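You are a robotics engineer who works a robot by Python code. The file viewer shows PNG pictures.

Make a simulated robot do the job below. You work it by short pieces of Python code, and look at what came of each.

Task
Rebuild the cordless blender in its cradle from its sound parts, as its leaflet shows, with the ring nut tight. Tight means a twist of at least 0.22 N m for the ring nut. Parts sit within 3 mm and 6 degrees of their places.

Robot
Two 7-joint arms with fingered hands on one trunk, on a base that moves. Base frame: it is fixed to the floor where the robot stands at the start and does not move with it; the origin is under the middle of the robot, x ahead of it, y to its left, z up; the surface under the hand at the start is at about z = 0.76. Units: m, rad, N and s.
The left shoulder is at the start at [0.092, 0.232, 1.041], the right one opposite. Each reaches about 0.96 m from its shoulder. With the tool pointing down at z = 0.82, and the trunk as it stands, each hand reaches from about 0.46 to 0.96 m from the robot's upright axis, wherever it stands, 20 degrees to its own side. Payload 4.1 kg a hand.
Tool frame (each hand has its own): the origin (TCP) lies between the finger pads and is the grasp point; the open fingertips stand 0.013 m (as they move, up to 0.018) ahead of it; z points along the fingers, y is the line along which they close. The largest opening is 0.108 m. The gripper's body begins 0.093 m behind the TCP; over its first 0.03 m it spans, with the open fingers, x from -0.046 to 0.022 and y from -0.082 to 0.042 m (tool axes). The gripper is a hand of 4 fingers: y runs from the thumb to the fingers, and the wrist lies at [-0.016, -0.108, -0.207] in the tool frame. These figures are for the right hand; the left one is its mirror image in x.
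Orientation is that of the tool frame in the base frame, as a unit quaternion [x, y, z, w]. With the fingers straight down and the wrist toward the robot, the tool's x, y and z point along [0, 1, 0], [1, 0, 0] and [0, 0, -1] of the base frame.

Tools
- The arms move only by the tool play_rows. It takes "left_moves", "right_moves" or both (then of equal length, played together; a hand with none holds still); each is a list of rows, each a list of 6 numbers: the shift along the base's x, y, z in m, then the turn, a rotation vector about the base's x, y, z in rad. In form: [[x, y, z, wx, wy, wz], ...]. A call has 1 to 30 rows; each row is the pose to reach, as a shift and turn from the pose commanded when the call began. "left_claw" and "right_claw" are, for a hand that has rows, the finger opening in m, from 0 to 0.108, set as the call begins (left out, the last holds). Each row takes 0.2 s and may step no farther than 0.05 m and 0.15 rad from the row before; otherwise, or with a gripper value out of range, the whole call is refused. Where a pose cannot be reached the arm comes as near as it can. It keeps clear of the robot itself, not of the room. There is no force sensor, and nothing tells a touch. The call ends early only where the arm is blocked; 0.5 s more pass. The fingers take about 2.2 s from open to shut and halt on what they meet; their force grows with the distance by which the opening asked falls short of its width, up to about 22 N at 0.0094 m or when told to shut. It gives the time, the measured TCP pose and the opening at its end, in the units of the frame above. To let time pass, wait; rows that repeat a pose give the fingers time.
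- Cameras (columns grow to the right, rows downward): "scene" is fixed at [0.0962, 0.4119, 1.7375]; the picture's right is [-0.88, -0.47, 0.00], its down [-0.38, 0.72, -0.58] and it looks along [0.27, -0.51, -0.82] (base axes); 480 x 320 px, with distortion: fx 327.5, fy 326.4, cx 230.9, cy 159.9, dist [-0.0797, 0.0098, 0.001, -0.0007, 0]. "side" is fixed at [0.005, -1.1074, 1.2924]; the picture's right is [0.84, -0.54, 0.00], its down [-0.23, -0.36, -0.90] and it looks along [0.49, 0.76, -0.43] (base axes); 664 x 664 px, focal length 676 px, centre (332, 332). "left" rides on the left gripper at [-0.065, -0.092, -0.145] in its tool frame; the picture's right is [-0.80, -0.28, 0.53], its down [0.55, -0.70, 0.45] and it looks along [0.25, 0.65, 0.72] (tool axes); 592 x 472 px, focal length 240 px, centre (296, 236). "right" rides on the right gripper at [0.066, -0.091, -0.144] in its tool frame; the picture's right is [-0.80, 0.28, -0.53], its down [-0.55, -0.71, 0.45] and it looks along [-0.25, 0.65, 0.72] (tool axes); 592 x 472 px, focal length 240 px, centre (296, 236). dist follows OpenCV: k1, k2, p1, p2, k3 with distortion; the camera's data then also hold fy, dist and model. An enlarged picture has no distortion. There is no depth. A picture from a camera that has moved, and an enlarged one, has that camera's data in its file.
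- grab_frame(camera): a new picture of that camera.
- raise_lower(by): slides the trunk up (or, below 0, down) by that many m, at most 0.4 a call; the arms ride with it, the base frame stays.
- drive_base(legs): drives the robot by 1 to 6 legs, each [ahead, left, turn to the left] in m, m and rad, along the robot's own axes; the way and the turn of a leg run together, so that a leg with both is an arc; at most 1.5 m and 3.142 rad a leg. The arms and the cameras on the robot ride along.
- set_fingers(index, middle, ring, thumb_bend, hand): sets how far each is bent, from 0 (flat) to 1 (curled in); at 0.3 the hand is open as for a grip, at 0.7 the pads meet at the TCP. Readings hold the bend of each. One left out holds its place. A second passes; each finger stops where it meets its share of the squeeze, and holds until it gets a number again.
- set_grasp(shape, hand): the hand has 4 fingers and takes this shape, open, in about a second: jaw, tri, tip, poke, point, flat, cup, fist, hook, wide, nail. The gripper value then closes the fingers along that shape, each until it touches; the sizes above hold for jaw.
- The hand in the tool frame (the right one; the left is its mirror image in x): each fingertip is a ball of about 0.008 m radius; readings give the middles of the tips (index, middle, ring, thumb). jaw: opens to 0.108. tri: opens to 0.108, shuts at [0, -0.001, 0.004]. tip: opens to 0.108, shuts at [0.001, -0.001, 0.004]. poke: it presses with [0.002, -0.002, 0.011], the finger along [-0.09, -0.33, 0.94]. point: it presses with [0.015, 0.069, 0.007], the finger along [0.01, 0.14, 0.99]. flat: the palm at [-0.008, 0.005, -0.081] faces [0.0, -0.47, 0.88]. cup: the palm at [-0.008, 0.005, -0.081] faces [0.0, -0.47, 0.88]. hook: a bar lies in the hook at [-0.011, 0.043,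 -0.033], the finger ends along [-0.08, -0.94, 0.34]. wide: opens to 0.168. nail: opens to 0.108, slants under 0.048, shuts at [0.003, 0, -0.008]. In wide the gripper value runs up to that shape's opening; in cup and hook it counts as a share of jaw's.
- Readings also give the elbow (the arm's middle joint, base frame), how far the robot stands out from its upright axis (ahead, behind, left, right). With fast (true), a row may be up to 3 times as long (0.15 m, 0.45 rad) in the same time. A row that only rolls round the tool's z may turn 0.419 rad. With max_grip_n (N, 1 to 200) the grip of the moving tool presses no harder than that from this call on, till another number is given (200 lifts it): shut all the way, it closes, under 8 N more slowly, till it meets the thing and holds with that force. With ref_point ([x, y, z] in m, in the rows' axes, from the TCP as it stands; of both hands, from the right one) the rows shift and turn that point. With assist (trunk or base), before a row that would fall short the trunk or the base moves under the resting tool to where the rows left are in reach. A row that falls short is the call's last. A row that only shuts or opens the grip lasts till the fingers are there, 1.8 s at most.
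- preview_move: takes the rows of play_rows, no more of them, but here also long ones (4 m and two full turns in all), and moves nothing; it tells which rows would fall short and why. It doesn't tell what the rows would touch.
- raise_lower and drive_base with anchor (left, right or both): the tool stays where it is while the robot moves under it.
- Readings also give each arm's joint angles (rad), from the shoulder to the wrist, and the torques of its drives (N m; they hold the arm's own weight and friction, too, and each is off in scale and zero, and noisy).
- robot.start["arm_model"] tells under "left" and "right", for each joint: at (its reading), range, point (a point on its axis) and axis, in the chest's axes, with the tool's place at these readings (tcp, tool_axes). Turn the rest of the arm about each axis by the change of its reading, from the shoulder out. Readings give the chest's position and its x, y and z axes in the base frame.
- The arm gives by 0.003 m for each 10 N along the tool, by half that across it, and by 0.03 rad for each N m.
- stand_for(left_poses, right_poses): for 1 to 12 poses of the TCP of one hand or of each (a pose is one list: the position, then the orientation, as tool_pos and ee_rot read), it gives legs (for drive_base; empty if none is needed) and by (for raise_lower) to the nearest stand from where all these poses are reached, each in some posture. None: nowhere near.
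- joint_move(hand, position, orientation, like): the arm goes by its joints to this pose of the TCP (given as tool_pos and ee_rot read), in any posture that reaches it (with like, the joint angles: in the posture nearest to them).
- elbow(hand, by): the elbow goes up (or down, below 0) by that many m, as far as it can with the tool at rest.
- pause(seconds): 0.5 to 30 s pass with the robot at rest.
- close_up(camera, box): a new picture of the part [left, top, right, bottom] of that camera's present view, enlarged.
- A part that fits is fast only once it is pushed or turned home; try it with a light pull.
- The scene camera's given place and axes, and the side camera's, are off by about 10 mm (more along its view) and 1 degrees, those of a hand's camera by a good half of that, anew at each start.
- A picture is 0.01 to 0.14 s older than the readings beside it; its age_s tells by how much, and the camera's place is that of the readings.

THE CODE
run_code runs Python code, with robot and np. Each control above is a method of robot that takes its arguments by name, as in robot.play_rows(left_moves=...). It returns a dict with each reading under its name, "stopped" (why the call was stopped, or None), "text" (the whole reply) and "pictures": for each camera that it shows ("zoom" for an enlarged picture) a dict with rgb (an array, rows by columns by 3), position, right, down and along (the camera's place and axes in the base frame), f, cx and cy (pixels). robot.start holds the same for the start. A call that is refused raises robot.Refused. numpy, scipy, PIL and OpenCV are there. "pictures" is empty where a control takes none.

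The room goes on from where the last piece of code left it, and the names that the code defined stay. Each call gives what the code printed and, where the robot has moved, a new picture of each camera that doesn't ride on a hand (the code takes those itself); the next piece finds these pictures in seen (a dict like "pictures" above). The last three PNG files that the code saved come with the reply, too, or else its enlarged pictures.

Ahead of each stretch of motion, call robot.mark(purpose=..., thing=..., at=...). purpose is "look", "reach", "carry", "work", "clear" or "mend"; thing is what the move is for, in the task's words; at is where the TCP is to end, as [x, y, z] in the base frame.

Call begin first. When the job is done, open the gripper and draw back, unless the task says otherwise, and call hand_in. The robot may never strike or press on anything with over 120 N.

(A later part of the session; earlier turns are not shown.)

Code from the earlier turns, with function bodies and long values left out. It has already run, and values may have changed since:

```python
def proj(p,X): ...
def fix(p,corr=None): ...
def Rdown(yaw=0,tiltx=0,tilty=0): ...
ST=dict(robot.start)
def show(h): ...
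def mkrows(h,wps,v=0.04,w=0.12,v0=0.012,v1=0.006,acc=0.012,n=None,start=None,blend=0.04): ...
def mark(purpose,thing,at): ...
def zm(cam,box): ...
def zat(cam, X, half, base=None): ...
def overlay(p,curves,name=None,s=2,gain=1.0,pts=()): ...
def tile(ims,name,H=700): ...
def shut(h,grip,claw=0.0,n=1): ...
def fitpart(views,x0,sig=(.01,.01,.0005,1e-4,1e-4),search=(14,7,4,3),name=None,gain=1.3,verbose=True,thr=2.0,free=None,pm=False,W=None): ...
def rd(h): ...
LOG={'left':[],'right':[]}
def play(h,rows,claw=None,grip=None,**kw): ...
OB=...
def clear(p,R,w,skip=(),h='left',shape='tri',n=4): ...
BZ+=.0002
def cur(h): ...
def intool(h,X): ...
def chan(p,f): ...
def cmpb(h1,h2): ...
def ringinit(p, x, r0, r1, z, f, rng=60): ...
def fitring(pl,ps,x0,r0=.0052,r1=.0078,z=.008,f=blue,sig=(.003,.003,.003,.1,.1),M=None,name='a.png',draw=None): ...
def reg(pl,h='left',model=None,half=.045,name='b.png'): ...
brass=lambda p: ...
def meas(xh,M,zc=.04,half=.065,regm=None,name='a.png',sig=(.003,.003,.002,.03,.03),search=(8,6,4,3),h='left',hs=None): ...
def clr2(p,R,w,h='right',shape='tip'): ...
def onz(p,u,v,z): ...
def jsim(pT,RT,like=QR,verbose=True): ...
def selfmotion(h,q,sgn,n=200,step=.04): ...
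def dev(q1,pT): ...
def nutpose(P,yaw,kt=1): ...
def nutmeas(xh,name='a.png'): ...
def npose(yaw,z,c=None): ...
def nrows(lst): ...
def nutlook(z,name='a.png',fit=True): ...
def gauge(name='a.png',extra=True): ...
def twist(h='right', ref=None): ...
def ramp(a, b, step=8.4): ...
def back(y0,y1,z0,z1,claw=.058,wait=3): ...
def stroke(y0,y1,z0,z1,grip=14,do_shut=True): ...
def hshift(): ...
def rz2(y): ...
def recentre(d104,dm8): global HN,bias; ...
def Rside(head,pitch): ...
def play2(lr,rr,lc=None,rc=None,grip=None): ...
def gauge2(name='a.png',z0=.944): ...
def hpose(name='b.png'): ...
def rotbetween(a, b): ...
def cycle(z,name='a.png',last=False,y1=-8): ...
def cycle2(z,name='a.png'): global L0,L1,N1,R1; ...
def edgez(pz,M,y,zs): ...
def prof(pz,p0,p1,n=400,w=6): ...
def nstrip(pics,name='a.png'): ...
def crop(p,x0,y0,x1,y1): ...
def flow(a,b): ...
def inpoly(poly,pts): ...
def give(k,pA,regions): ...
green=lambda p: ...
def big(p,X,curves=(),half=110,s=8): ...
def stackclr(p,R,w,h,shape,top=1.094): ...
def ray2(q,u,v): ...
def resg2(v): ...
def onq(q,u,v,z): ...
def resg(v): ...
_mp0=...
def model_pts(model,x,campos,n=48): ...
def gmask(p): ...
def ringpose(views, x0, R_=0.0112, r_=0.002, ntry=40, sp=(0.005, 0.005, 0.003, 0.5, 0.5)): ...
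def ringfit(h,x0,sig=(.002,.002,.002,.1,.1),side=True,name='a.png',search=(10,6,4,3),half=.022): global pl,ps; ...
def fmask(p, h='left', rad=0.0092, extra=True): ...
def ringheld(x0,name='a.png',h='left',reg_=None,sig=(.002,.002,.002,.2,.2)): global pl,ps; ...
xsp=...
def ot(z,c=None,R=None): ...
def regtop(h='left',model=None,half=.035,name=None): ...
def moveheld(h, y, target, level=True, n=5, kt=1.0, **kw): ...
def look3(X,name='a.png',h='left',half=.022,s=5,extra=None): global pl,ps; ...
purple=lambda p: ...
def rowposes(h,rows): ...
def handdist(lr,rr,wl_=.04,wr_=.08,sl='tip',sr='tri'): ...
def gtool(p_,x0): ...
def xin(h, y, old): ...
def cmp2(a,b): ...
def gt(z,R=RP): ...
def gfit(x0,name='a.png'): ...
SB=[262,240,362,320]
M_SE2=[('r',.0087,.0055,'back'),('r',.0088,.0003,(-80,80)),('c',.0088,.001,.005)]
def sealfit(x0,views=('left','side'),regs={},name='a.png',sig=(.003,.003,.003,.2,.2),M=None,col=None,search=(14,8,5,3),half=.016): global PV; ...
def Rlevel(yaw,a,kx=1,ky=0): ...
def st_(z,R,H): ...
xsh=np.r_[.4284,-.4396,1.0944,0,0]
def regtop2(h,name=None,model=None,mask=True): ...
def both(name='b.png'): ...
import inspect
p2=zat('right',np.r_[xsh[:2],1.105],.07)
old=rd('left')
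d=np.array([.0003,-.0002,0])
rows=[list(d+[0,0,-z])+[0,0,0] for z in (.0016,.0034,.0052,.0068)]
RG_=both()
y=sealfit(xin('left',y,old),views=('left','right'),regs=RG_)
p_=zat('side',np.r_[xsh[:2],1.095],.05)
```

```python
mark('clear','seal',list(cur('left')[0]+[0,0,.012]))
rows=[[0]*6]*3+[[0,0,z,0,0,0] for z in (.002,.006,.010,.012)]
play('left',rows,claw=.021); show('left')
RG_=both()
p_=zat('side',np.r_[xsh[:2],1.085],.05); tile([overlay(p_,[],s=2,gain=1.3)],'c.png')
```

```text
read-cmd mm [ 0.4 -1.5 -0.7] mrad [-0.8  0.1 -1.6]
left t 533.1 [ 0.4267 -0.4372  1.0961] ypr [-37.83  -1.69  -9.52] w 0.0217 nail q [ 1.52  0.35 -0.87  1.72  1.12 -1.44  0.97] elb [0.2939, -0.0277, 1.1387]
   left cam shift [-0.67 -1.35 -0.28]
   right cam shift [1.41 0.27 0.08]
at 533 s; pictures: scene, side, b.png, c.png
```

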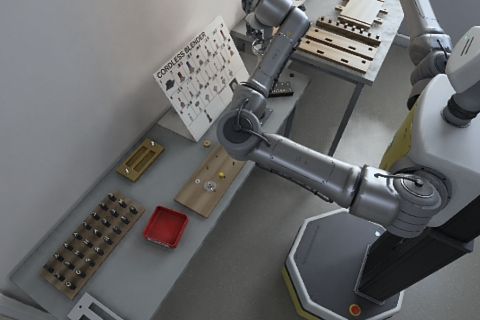

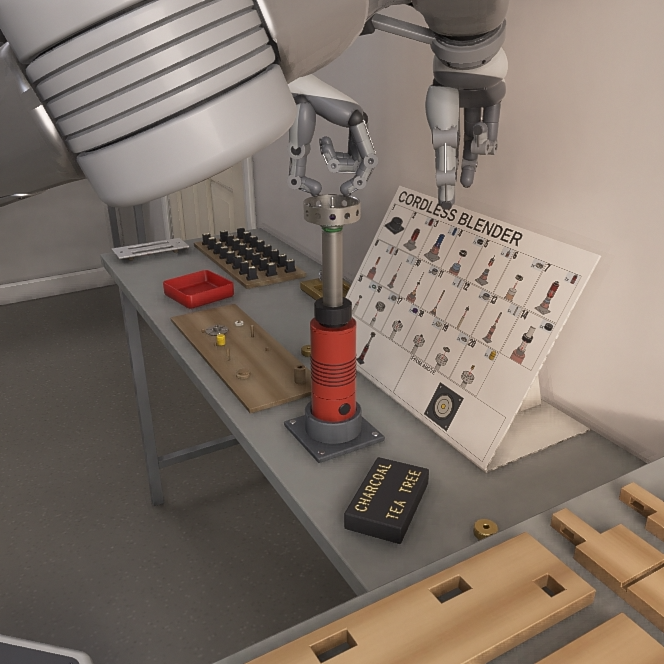

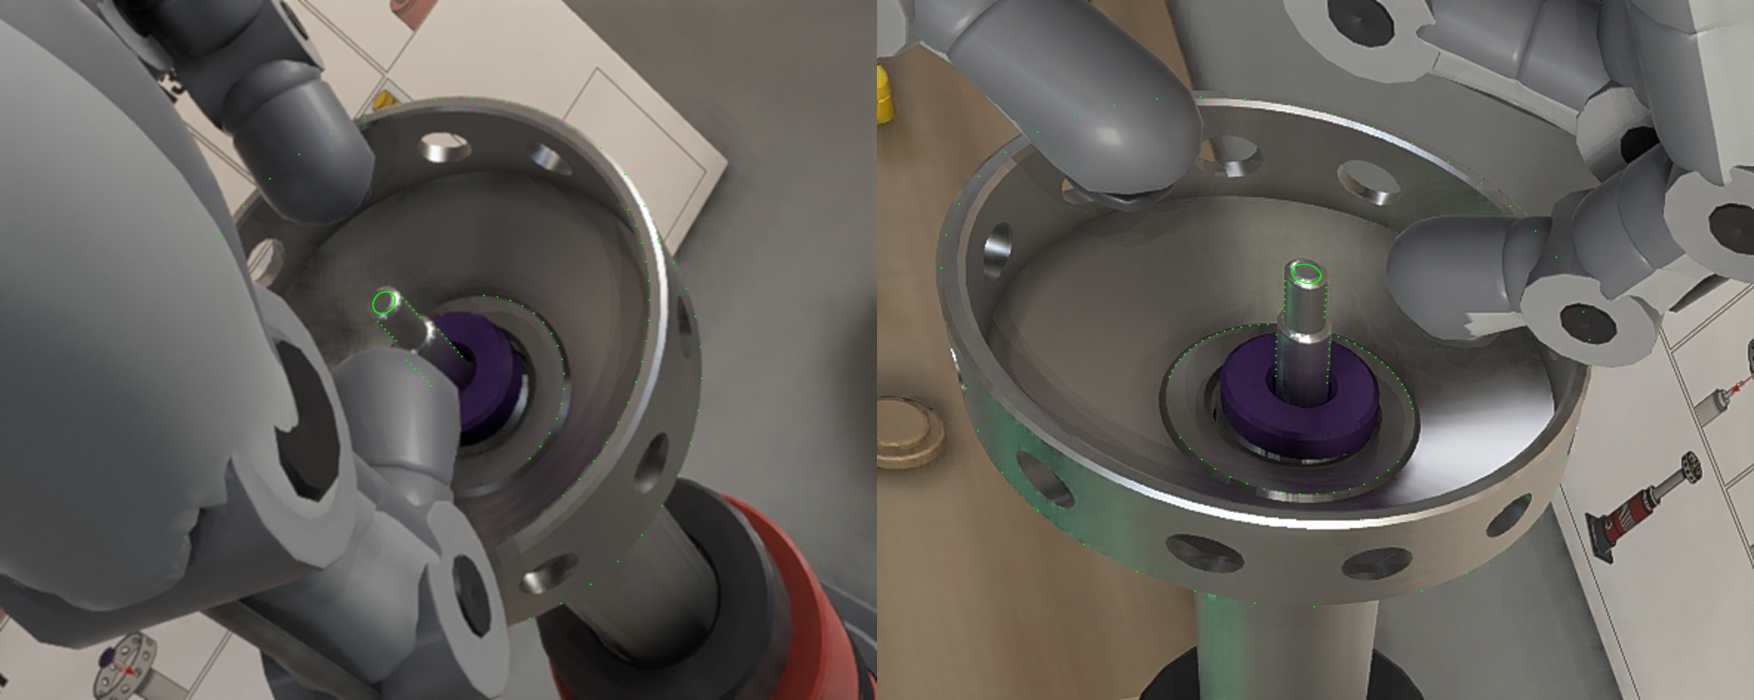

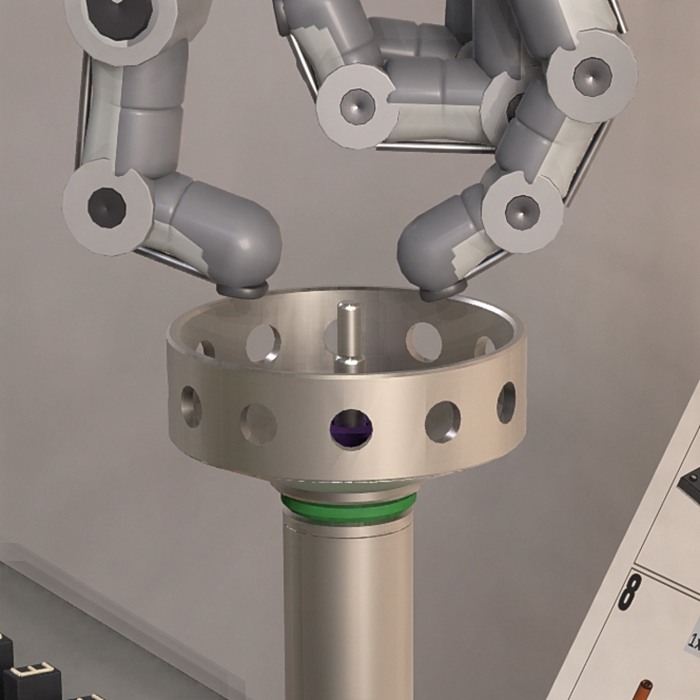

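```python
yse=sealfit(np.r_[xsp[:3],0,0],views=('left','right'),regs=RG_,sig=(.001,.001,.002,.05,.05)); print((yse[:3]-xsp[:3])*1e3)
a=zat('side',[.465,-.051,.772],.03); b=zat('side',[.41,-.08,.775],.05); c=zat('scene',[.44,-.075,.772],.07)
tile([overlay(p,[],s=2,gain=1.4) for p in (a,b,c)],'c.png')
print(OB)
```

```text
fit [ 0.4283 -0.4401  1.0663] tilt deg [-0.02  0.1 ] med px [('left', 0.52, 29), ('right', 0.45, 48)]
in tool [ 4.1  0.4 27.7  3.6  2.1 29.6] axis in tool [-9.3  1.7]
[ 0.4375 -0.2106  0.8279]
{'stand': (array([ 0.4543, -0.2997]), 0.009, 0.7935), 'cap': (array([ 0.4038, -0.1086]), 0.0065, 0.7835), 'blade': (array([ 0.4187, -0.0559]), 0.02, 0.771), 'washer': (array([ 0.465 , -0.0512]), 0.008, 0.775), 'seal': (array([ 0.4507, -0.2691]), 0.009, 0.774), 'oring': (array([ 0.3868, -0.2344]), 0.013, 0.7772), 'brass1': (array([ 0.5218, -0.2107]), 0.012, 0.771), 'pegm': (array([ 0.4598, -0.1747]), 0.0025, np.float64(0.7754457472600841)), 'pegc': (array([ 0.3923, -0.1106]), 0.0025, np.float64(0.7743889992252184)), 'pegb': (array([ 0.3952, -0.0484]), 0.0025, np.float64(0.7740317014784419)), 'stack': (array([ 0.4279, -0.4391]), 0.039, 0.8), 'stack3': (array([ 0.4282, -0.4386]), 0.03, 0.931), 'neck': (array([ 0.4282, -0.4386]), 0.019, 0.949), 'coupin': (array([ 0.4283, -0.4381]), 0.0086, 0.968), 'shaftin': (array([ 0.4282, -0.4379]), 0.006, 1.094), 'bear1': (array([ 0.4282, -0.4379]), 0.0095, 0.9755), 'pegs': (array([ 0.4624, -0.1145]), 0.0025, 0.79), 'coupeg': (array([ 0.3899, -0.1727]), 0.003, 0.79)}
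at 533 s; pictures: a.png, c.png
```

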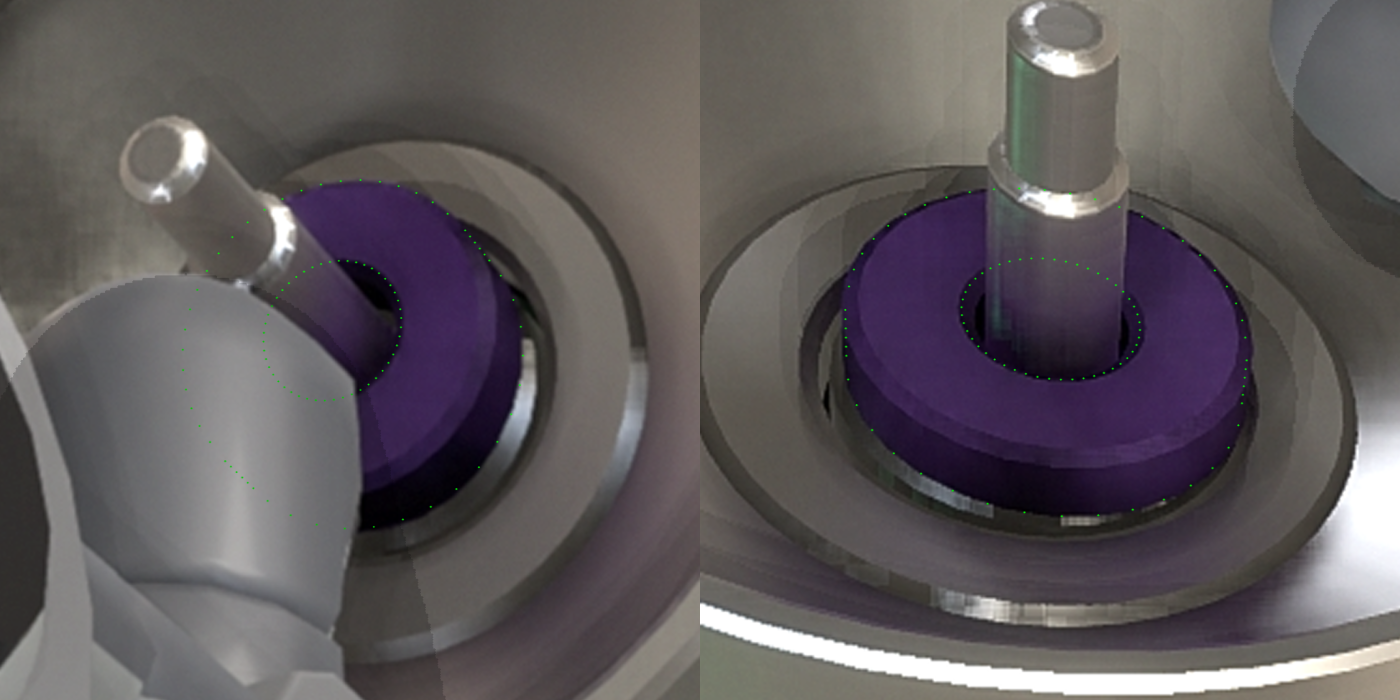

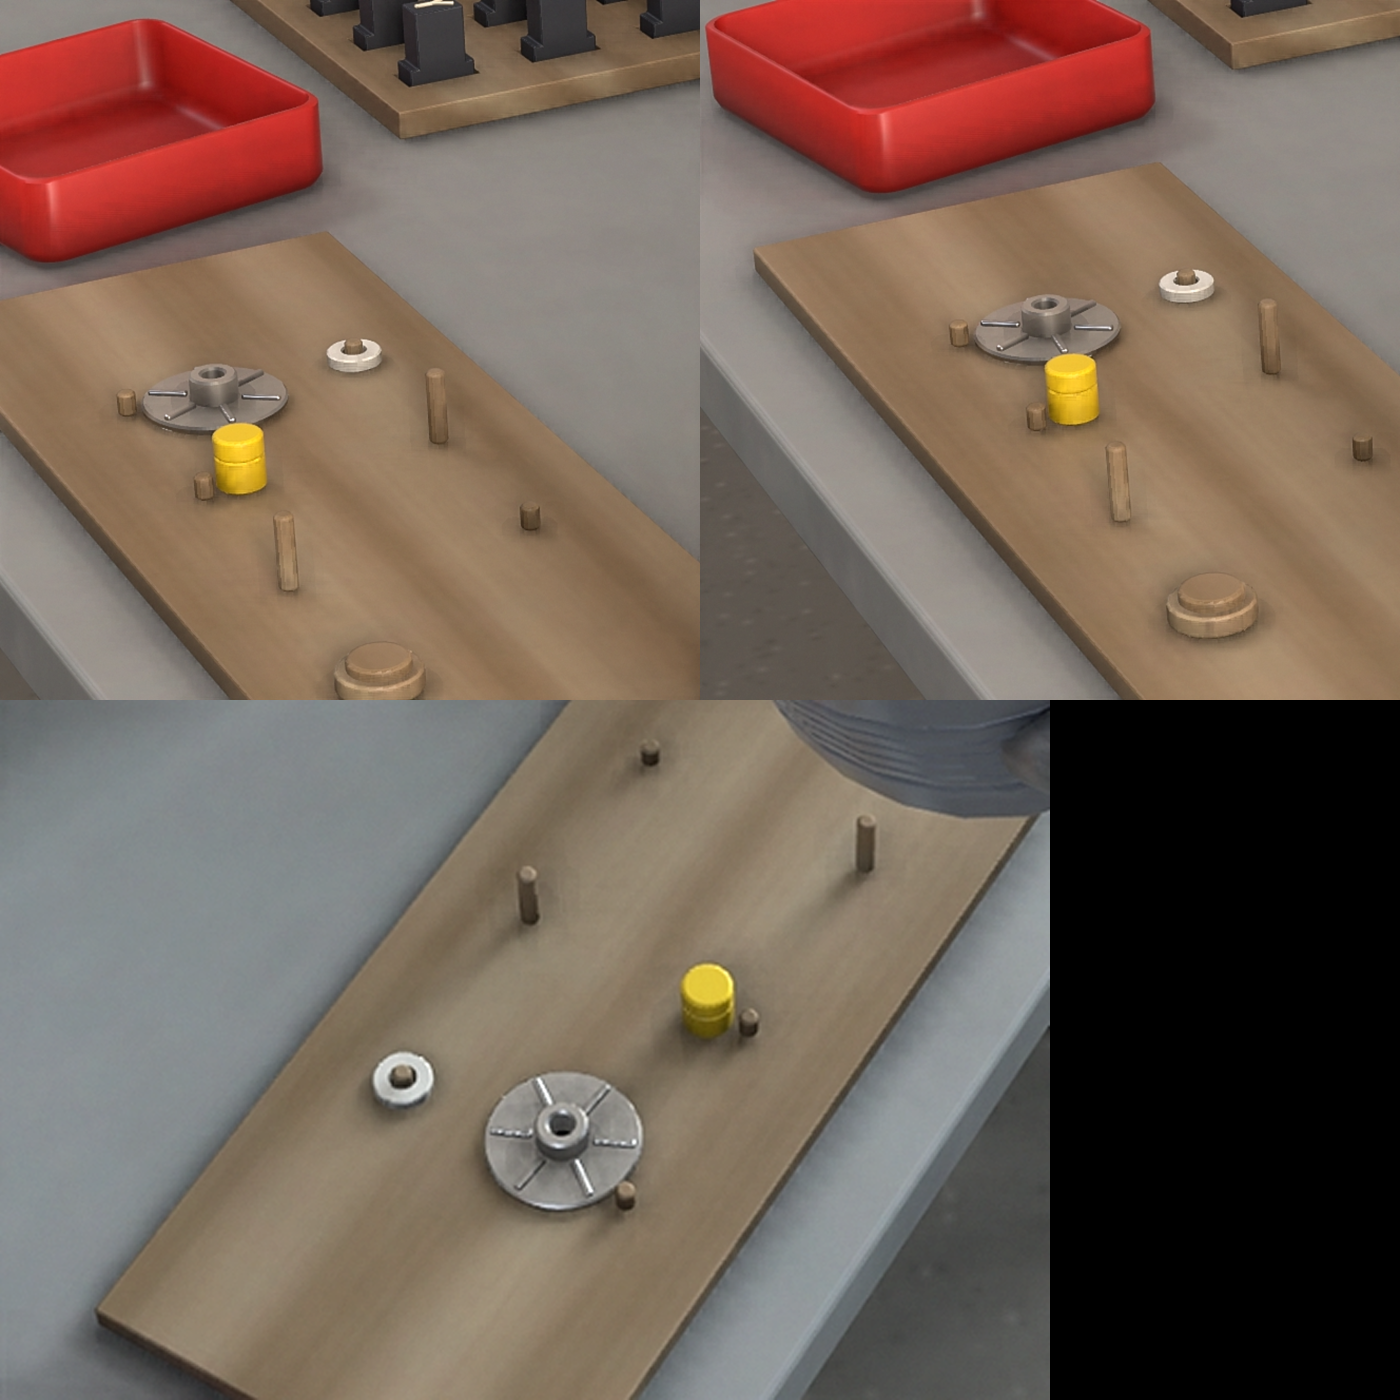

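```python
print(M_SE2); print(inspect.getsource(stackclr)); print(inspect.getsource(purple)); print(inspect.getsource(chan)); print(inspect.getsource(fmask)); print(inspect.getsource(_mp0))
M_WA=[('r',.008,0,'front'),('r',.008,.003,'all')] 
ps=zat('side',[.465,-.051,.772],.03); pc=zat('scene',[.465,-.051,.772],.03)
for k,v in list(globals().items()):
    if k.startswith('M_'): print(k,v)
```

```text
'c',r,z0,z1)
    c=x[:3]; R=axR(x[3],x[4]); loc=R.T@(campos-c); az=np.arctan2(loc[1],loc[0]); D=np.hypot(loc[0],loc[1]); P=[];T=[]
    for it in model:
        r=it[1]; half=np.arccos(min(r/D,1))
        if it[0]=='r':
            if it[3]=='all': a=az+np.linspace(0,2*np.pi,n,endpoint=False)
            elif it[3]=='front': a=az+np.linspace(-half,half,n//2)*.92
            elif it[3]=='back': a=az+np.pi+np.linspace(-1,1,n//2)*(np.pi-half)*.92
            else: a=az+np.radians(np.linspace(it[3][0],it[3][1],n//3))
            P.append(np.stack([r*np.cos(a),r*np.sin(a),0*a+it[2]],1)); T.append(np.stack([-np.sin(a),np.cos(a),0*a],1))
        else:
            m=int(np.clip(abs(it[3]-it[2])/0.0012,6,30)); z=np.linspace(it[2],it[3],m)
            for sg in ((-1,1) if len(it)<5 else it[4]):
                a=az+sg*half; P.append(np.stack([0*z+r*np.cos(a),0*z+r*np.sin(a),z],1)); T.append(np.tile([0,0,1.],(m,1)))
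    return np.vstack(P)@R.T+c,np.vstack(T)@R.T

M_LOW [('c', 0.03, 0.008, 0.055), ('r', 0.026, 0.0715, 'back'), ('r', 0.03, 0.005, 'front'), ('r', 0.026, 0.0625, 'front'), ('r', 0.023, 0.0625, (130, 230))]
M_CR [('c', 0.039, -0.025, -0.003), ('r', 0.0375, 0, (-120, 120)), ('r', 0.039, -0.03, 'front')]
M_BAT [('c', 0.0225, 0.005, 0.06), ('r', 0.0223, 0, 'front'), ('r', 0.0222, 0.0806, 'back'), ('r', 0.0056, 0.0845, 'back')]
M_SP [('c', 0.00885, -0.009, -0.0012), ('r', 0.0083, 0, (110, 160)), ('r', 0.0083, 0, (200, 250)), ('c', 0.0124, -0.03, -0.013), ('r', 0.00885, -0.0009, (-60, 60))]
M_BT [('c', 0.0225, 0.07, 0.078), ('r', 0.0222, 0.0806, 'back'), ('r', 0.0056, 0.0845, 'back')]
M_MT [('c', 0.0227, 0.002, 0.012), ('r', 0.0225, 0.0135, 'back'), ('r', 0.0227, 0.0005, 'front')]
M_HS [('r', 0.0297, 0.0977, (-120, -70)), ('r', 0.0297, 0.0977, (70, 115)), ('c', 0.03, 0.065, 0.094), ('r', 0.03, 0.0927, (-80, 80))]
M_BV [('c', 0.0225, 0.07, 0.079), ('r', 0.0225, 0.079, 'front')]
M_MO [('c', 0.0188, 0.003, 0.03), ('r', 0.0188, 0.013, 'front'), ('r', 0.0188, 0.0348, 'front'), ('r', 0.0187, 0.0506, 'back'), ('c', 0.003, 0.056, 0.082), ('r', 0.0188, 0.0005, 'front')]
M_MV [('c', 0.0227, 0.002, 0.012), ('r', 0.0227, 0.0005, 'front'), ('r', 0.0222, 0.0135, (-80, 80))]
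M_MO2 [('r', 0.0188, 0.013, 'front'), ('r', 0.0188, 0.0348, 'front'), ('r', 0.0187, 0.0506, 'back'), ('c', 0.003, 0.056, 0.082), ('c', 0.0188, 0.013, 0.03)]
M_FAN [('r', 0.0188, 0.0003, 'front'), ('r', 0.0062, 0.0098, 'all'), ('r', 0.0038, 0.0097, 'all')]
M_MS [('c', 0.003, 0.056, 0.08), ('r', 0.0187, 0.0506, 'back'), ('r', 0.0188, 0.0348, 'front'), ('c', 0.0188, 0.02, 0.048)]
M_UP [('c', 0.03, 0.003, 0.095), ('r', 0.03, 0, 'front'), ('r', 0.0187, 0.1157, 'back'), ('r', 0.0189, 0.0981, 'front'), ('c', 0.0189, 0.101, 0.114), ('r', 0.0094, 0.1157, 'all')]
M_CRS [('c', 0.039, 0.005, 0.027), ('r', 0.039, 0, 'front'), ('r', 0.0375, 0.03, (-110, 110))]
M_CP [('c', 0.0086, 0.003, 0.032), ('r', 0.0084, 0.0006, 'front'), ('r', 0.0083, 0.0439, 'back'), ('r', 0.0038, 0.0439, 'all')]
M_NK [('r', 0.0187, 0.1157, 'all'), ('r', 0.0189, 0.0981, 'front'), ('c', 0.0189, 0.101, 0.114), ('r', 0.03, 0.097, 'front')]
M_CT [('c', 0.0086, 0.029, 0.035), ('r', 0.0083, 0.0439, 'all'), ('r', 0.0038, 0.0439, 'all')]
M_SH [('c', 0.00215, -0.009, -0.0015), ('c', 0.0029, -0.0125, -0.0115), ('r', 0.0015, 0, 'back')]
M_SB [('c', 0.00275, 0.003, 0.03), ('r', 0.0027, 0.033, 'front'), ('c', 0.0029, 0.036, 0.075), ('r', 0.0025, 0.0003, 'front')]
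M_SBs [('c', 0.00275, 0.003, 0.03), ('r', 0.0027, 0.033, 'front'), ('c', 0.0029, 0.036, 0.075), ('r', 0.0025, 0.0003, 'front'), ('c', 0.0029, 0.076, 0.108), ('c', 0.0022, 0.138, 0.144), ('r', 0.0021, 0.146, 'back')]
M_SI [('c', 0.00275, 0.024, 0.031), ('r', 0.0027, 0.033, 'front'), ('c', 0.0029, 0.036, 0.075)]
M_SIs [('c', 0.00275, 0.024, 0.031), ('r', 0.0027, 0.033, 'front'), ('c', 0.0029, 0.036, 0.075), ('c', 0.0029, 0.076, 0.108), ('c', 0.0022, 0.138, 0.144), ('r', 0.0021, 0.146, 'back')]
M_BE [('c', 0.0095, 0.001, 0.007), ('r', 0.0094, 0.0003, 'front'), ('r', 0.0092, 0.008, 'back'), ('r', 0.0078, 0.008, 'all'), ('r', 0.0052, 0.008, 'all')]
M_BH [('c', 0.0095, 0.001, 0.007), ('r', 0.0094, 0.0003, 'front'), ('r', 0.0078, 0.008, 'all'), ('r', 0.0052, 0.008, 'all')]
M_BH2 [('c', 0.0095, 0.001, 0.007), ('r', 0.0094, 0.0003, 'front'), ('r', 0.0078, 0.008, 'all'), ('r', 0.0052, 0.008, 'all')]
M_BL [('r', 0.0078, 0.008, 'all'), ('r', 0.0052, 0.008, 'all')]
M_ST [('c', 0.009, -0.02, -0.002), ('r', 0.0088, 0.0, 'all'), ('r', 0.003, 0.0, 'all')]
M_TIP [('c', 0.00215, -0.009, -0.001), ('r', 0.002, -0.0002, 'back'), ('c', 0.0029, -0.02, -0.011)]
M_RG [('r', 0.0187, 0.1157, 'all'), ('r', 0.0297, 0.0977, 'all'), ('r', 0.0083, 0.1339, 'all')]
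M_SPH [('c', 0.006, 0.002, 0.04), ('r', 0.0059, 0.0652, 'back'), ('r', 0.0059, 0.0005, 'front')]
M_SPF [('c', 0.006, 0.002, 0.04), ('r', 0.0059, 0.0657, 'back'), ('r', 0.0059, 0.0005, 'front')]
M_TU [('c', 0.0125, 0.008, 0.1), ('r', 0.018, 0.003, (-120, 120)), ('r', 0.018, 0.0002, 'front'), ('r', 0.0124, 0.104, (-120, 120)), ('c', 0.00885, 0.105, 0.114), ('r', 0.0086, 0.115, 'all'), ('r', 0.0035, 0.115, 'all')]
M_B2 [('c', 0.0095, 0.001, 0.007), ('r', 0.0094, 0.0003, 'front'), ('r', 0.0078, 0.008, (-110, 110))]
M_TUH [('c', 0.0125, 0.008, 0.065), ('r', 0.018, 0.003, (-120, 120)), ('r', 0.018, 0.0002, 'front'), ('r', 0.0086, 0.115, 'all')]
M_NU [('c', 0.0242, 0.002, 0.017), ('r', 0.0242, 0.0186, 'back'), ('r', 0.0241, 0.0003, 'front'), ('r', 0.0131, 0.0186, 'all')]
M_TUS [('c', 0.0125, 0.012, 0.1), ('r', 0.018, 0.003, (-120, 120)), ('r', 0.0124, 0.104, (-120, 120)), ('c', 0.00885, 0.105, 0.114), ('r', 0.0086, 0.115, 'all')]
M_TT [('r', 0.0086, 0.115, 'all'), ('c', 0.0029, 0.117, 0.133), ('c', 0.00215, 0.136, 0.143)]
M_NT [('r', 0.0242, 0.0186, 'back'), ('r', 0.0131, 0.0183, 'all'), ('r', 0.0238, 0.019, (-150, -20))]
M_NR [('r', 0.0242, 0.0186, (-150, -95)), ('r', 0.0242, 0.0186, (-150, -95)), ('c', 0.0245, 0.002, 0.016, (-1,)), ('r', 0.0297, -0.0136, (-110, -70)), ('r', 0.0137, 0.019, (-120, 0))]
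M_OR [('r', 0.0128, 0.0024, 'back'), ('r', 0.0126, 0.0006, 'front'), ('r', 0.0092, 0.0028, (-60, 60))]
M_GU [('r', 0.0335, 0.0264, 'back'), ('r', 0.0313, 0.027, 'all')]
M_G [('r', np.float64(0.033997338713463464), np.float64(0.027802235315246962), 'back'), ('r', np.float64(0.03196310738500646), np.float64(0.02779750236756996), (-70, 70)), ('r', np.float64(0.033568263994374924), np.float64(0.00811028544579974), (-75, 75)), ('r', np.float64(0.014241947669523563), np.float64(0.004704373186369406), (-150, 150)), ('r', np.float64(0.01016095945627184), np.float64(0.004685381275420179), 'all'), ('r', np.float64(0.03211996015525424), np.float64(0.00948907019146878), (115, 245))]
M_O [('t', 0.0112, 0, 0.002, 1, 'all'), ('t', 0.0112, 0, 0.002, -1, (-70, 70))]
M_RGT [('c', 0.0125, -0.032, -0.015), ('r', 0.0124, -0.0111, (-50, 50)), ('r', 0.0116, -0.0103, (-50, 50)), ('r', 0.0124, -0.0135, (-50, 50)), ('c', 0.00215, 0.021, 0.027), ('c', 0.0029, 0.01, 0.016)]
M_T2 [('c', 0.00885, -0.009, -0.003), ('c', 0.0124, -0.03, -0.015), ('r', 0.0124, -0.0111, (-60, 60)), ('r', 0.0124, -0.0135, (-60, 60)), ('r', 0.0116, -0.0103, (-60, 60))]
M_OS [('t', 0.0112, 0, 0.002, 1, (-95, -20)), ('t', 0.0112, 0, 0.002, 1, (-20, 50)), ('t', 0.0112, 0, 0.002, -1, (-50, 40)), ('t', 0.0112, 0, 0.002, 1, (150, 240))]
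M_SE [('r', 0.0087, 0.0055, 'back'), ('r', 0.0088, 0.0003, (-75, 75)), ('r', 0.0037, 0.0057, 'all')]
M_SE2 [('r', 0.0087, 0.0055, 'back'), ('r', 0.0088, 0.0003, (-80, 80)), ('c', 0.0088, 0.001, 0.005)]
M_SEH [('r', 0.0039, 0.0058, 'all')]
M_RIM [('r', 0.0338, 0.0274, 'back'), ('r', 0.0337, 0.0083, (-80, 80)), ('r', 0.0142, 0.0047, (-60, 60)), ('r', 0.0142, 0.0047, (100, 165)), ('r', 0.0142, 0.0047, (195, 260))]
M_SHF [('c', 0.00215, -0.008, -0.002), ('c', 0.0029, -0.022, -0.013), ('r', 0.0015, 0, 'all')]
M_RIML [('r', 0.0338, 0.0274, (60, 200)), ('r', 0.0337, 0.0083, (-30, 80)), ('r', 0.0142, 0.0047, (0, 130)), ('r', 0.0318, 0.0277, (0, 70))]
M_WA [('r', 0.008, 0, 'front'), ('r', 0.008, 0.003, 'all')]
at 533 s; pictures: 1273_zoom.png, 1274_zoom.png
```

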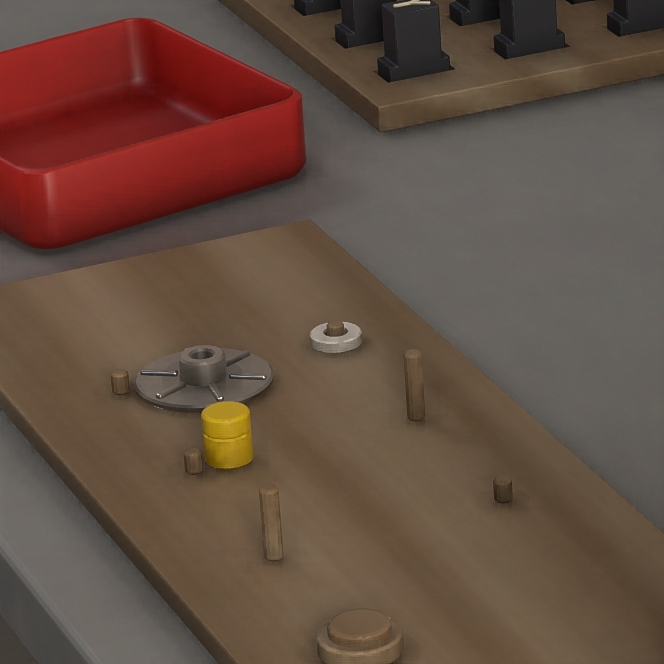

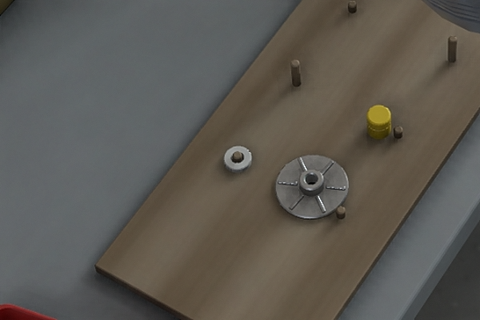

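```python
def crop(p_,X,half,M,x,s=6,gain=1.4):
    q=fix(p_); im=overlay(p_,[model_pts(M,x,q['position'])[0]] if M else [],s=s,gain=gain)
    u,v=(proj(q,np.array(X))*s).astype(int); hh=int(s*q['f']*half/((np.array(X)-q['position'])@q['along'])); hh=min(hh,im.shape[0]//2)
    u=np.clip(u,hh,im.shape[1]-hh); v=np.clip(v,hh,im.shape[0]-hh); return im[v-hh:v+hh,u-hh:u+hh]
M_WA=[('r',.0078,0.0002,'front'),('r',.0078,.003,'back')]
xwa=fitpart([(ps,M_WA),(pc,M_WA)],[.465,-.051,BZ],sig=(.003,.003,.0003,1e-5,1e-5),search=(8,5,3),free=(.001,.001),pm=True)
M_BD=[('r',.0203,0.0005,'all'),('r',.0063,.010,'back'),('c',.0065,.003,.009)]
xbl=fitpart([(ps,M_BD),(pc,M_BD)],[.419,-.056,BZ],sig=(.003,.003,.0003,1e-5,1e-5),search=(8,5,3),free=(.001,.001),pm=True)
M_CA=[('r',.0065,0.0002,'front'),('r',.0063,.015,'back'),('c',.0065,.001,.014)]
xca=fitpart([(ps,M_CA),(pc,M_CA)],[.404,-.109,BZ],sig=(.003,.003,.0003,1e-5,1e-5),search=(8,5,3),free=(.001,.001),pm=True)
tile([crop(p,x[:3]+[0,0,.004],h_,M,x) for x,M,h_ in ((xwa,M_WA,.014),(xbl,M_BD,.026),(xca,M_CA,.016)) for p in (ps,pc)],'a.png')
```

```text
fit [ 0.4654 -0.0518  0.7683] tilt deg [ 0. -0.] med px [('side', 0.24, 48), ('scene', 0.27, 48)]
[('r', 0.0073, 0.0003, 'front'), ('r', 0.0077, 0.0039, 'back')]
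fit [ 0.4191 -0.0565  0.7683] tilt deg [-0. -0.] med px [('side', 0.35, 84), ('scene', 0.37, 84)]
[('r', 0.0207, 0.0017, 'all'), ('r', 0.0061, 0.0101, 'back'), ('c', 0.0068, 0.003, 0.009)]
fit [ 0.4044 -0.1089  0.7683] tilt deg [-0. -0.] med px [('side', 0.15, 68), ('scene', 0.32, 68)]
[('r', 0.0066, 0.0005, 'front'), ('r', 0.0066, 0.0157, 'back'), ('c', 0.0068, 0.001, 0.014)]
at 533 s; pictures: none, as the robot has not moved
```

```python
Rw=Rdown(-38); HW=np.array([-.002,-.0005,0])
pw=np.r_[xwa[:2],0]-Rw@HW; pw[2]=.7691
p0,R0=cur('left')
wps=[(p0+[0,0,.014],R0),(np.array([.44,-.34,1.105]),Rdown(-38,0,-5)),(np.array([pw[0],pw[1]-.03,.85]),Rw),(pw+[0,0,.035],Rw),(pw+[0,0,.011],Rw)]
rows=mkrows('left',wps,v0=.006); print(len(rows))
PP=rowposes('left',rows); print([stackclr(p,R,.024,'left','tip') for p,R in PP])
for k in ('seal','oring'): OB.pop(k,None)
OB['washer']=(xwa[:2],.008,.775); OB['blade']=(xbl[:2],.0207,.772); OB['hub']=(xbl[:2],.0068,.7785); OB['cap']=(xca[:2],.0068,.784)
print([clear(p,R,.024,skip=('washer','shaftin'),shape='tip',n=1)[0] for p,R in PP[-8:]], clear(pw+[0,0,.01],Rw,.024,skip=('washer',),shape='tip'))
print(robot.preview_move(left_moves=rows)['text'][:600])
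tile([crop(p,x[:3]+[0,0,.004],h_,M,x) for x,M,h_ in ((xwa,M_WA,.014),(xbl,M_BD,.026),(xca,M_CA,.016)) for p in (ps,pc)],'a2.png')
```

```text
17
[4, 8, 12, 42, 68, 94, 122, 150, 178, 205, 233, 261, 287, 305, 315, 316, 315]
[(136, 'pegs'), (105, 'pegs'), (78, 'pegs'), (51, 'pegs'), (37, 'pegs'), (27, 'blade'), (16, 'blade'), (11, 'blade')] [(11, 'blade'), (23, 'hub'), (31, 'pegs'), (45, 'pegb')]
every row is in reach
left fingertips at the last pose, as now bent (base frame): [[0.481, -0.064, 0.787], [0.469, -0.041, 0.831], [0.477, -0.025, 0.84], [0.452, -0.039, 0.789]]
at 533 s; pictures: scene, side
```

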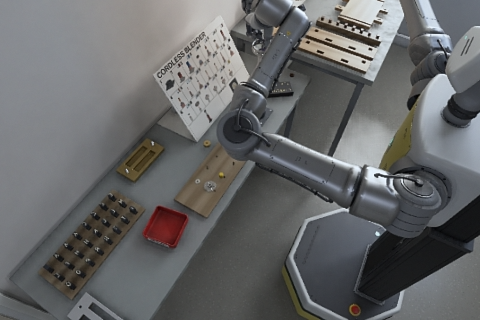

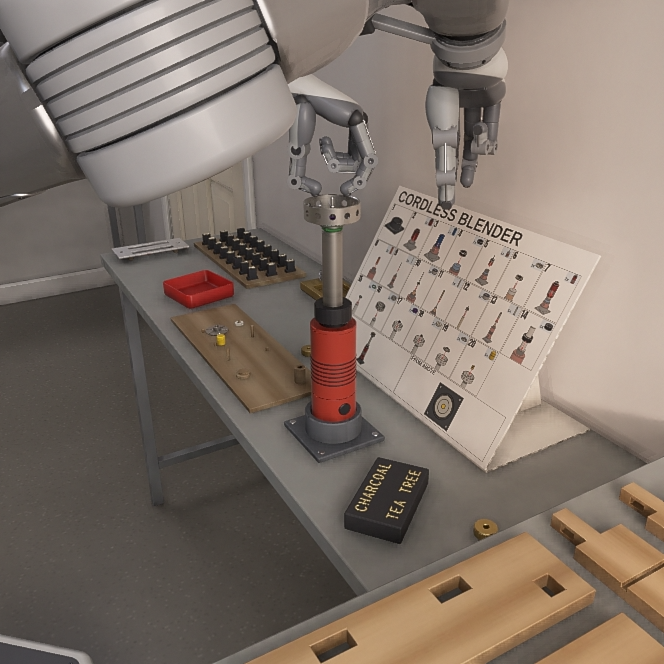

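```python
mark('reach','washer',list(pw))
play('left',rows); show('left'); print(ST['left_fingertips'])
M_WA=[('r',.0075,0.0003,(-80,80)),('r',.0076,.0038,'back')]; M_WH=[('r',.0036,.0038,'all')]
pl=fmask(zat('left',xwa[:3]+[0,0,.004],.022),rad=.0086,extra=False); ps=zat('side',xwa[:3],.03)
yw=fitpart([(pl,M_WA)],xwa,sig=(.003,.003,.0002,1e-5,1e-5),search=(16,10,5,3),free=(.0005,.0005),pm=True); print(intool('left',yw))
tile([crop(pl,yw[:3]+[0,0,.004],.022,M_WA+M_WH,yw,s=3),crop(ps,xwa[:3]+[0,0,.008],.035,M_WA,xwa,s=3)],'a.png')
```

```text
read-cmd mm [-0.4  0.5 -0.1] mrad [-1.   6.9 -2.7]
left t 536.9 [ 0.467  -0.0505  0.7801] ypr [-38.02   0.01  -0.  ] w 0.0217 nail q [ 0.74  0.97 -0.89  1.93  0.94 -0.98  0.39] elb [0.1287, 0.2535, 0.9792]
[[-0.0023, 0.0192, -0.007], [0.0089, -0.0038, -0.0504], [0.0276, -0.0088, -0.06], [0.0, -0.019, -0.0094]]
fit [ 0.4667 -0.0522  0.7683] tilt deg [-0. -0.] med px [('left', 0.12, 31)]
[('r', 0.0078, 0.0003, (-80, 80)), ('r', 0.0079, 0.0039, 'back')]
[-1.8  0.9 10.6 -1.6  0.8 11.8]
at 537 s; pictures: scene, side, a.png
```

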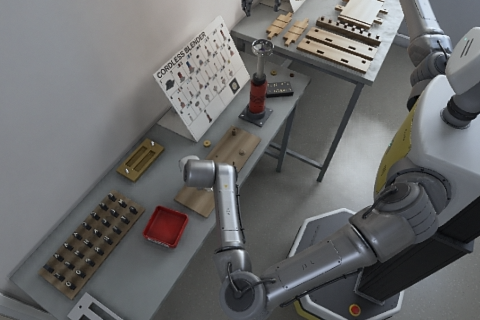

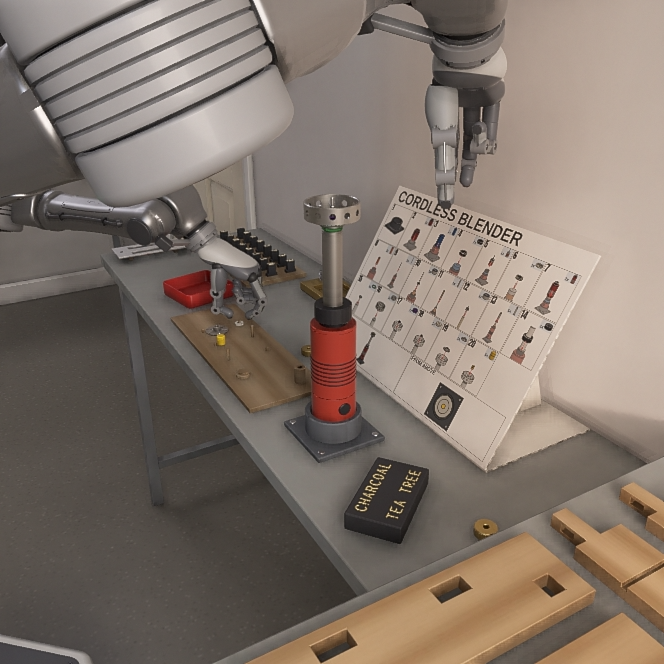

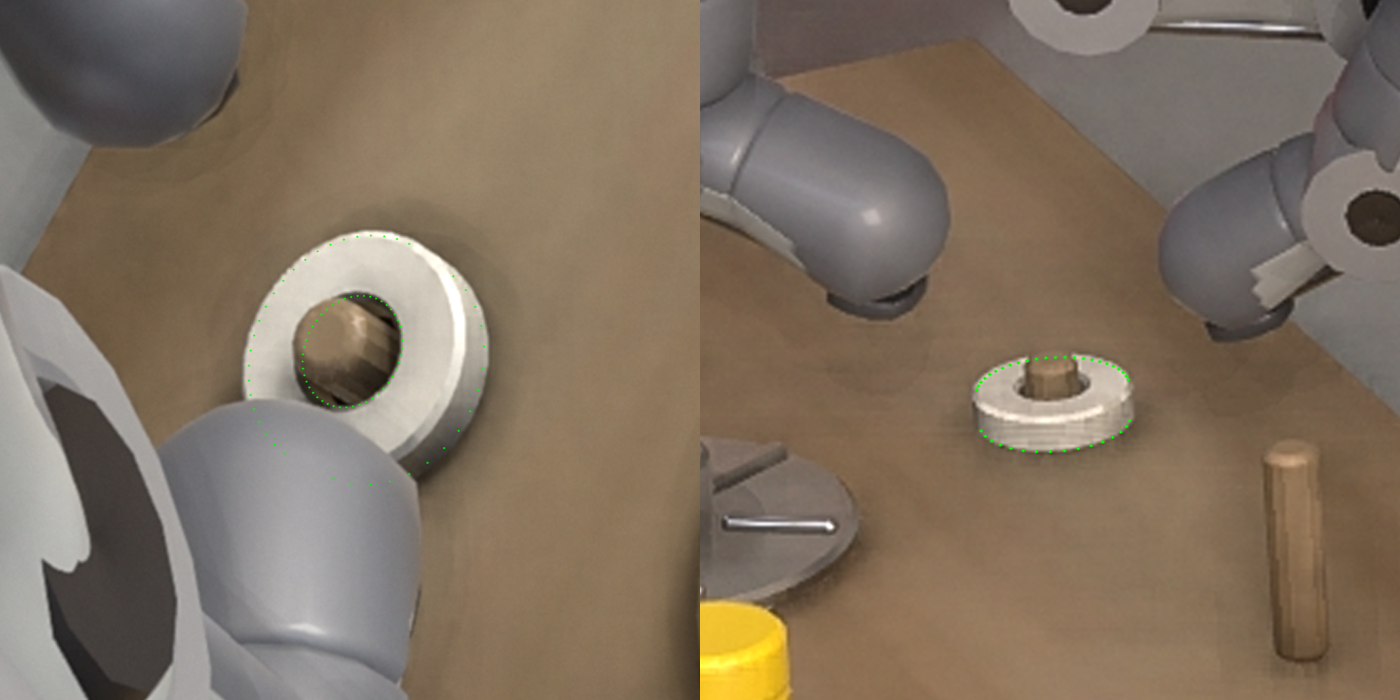

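```python
def ballov(p_,h='left',r=.008):
    q=fix(p_); P,R=rd(h); T=np.array(ST[h+'_fingertips']); out=[]
    for t in (T[0],T[3]):
        X=P+R@t; a=X-q['position']; a/=np.linalg.norm(a); e1=np.cross(a,[0,0,1.]); e1/=np.linalg.norm(e1); e2=np.cross(a,e1); an=np.linspace(0,2*np.pi,40)
        out.append(X+r*(np.cos(an)[:,None]*e1+np.sin(an)[:,None]*e2))
    return np.vstack(out)
def crop2(p_,X,half,pts,s=3,gain=1.4):
    q=fix(p_); im=overlay(p_,pts,s=s,gain=gain)
    u,v=(proj(q,np.array(X))*s).astype(int); hh=int(s*q['f']*half/((np.array(X)-q['position'])@q['along'])); hh=min(hh,im.shape[0]//2)
    u=np.clip(u,hh,im.shape[1]-hh); v=np.clip(v,hh,im.shape[0]-hh); return im[v-hh:v+hh,u-hh:u+hh]
pl=zat('left',xwa[:3]+[0,0,.012],.035)
tile([crop2(ps,xwa[:3]+[0,0,.012],.035,[ballov(ps)],s=4),crop2(pl,xwa[:3]+[0,0,.012],.035,[ballov(pl),model_pts(M_WA,xwa,fix(pl)['position'])[0]],s=2)],'a.png')
print(rd('left')[0], np.mean(LOG['left'][-10:],0)*1e3)
```

```text
[ 0.4671 -0.0502  0.7789] [-0.0172 -0.705   1.1372  0.2504  1.383  -2.4801]
at 537 s; pictures: a.png
```

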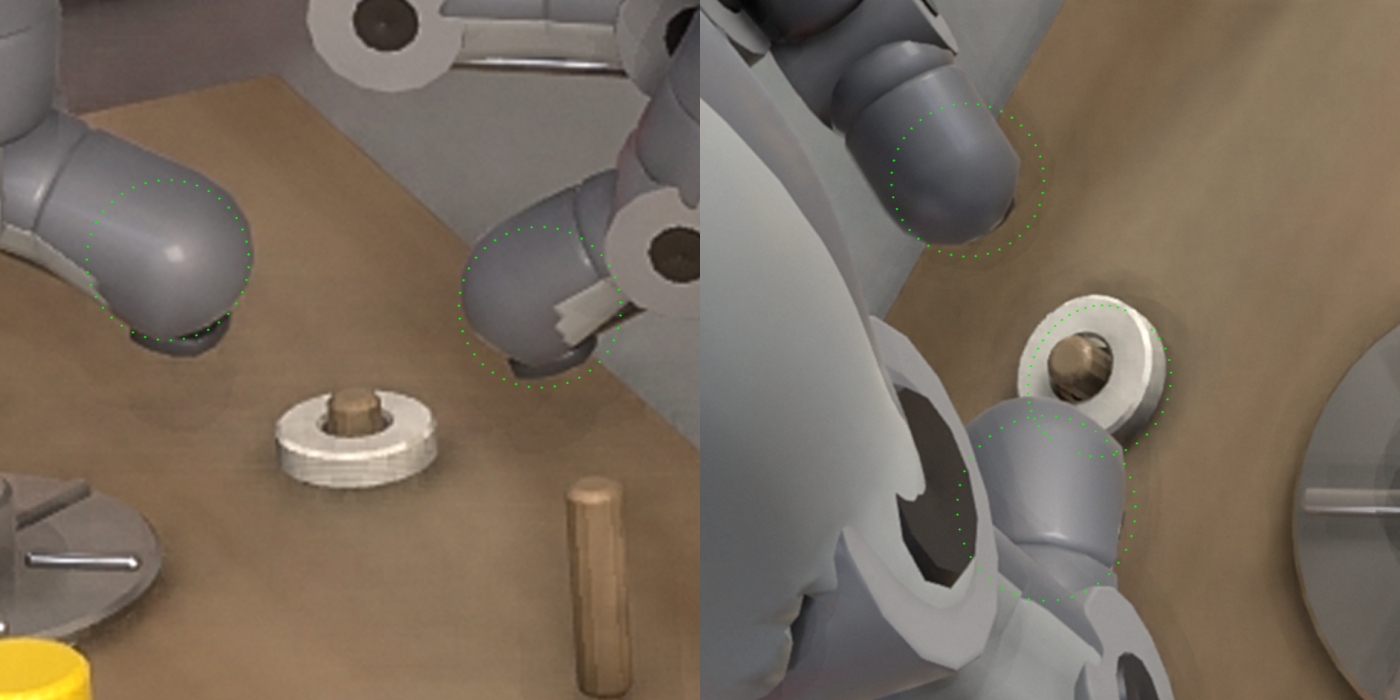

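```python
p0,R0=cur('left'); pg=p0+R0@np.array([0,-.0017,0]); pg[2]=.7685
rows=mkrows('left',[(pg+[0,0,.005],R0),(pg,R0)],v=.005,v0=.003,v1=.002,acc=.003); print(len(rows))
play('left',rows); show('left')
ps=zat('side',xwa[:3],.03); pl=zat('left',xwa[:3]+[0,0,.006],.03)
tile([crop2(ps,xwa[:3]+[0,0,.006],.03,[],s=4),crop2(pl,xwa[:3]+[0,0,.006],.03,[],s=2)],'a.png')
```

```text
3
  read-cmd mm [-1.2  0.1  1.7] mrad [-2.8  6.  -2.7]
left t 537.7 [ 0.4657 -0.0495  0.7685] ypr [-38.02   0.01  -0.  ] w 0.022 nail q [ 0.72  0.96 -0.9   1.92  0.92 -0.97  0.38] elb [0.1257, 0.2544, 0.9742]
at 538 s; pictures: scene, side, a.png
```

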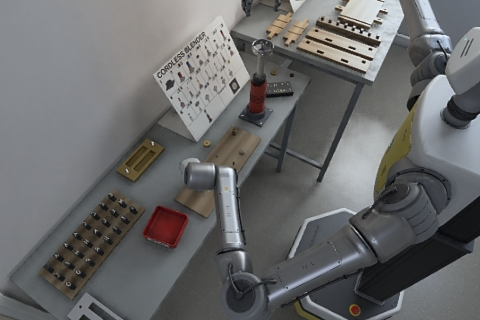

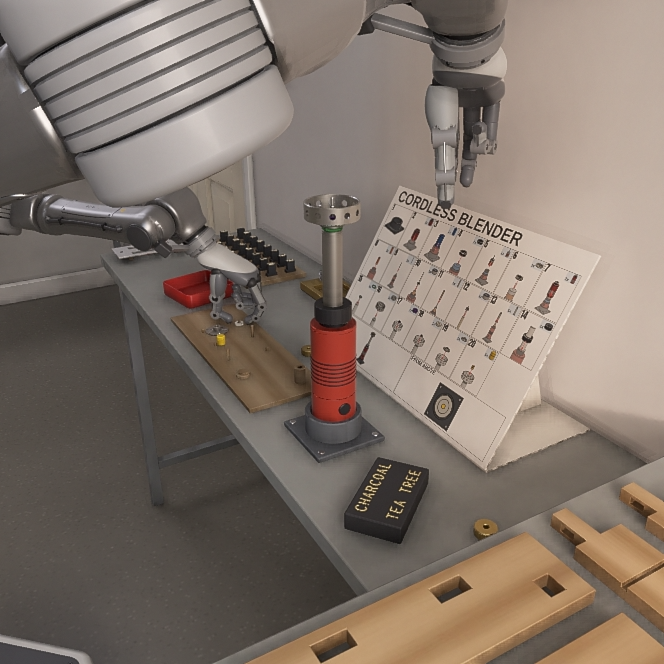

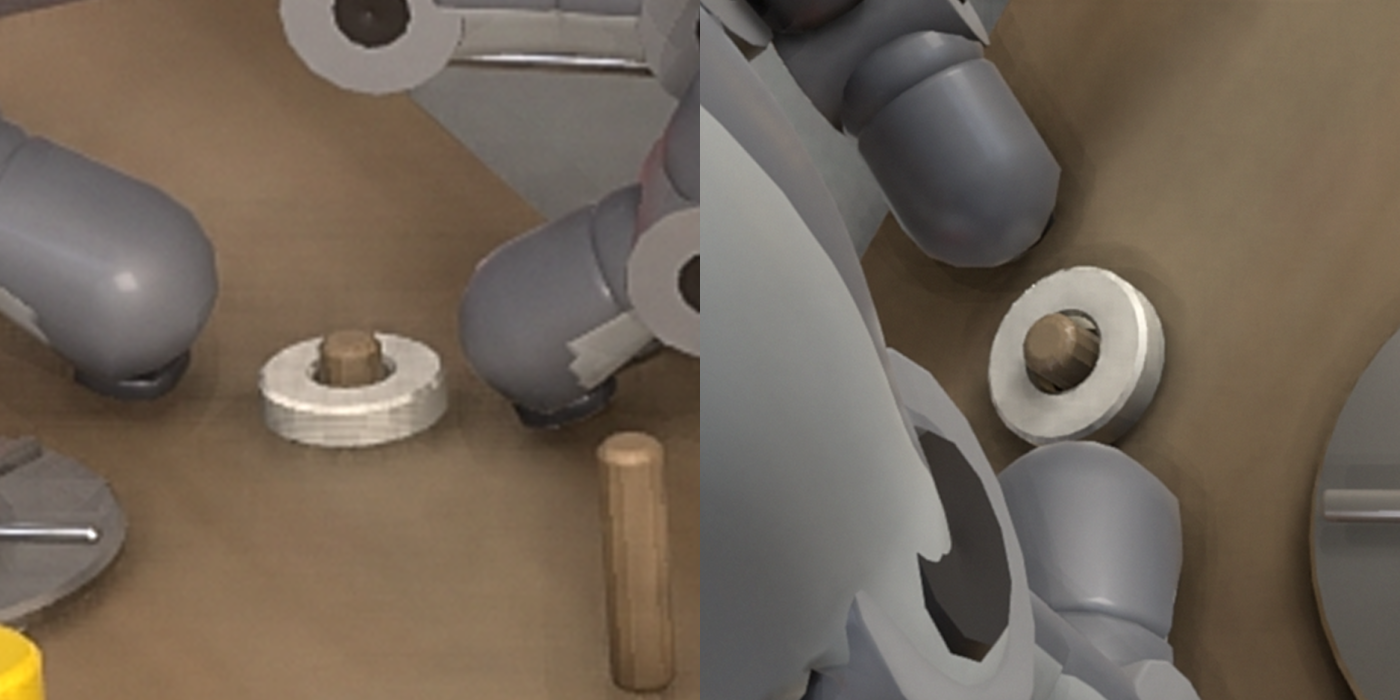

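```python
shut('left',5)
ps=zat('side',xwa[:3],.03); pl=zat('left',xwa[:3]+[0,0,.006],.03); A0=zm('left',SB)
tile([crop2(ps,xwa[:3]+[0,0,.006],.025,[],s=4),crop2(pl,xwa[:3]+[0,0,.006],.025,[],s=2)],'a.png')
```

```text
read-cmd mm [-1.3 -0.   1.5] mrad [-3.7  7.8 -0.1]
left t 539.2 [ 0.4657 -0.0495  0.7685] ypr [-38.02   0.01  -0.  ] w 0.0095 nail q [ 0.72  0.96 -0.9   1.92  0.92 -0.97  0.38] elb [0.1244, 0.2513, 0.9785]
[[-0.003, 0.0118, -0.0077], [0.0091, -0.0038, -0.0575], [0.0271, -0.0066, -0.0655], [-0.0023, -0.0116, -0.0087]] [0.72, 0.96, 0.98, 0.29]
at 539 s; pictures: scene, side, a.png
```

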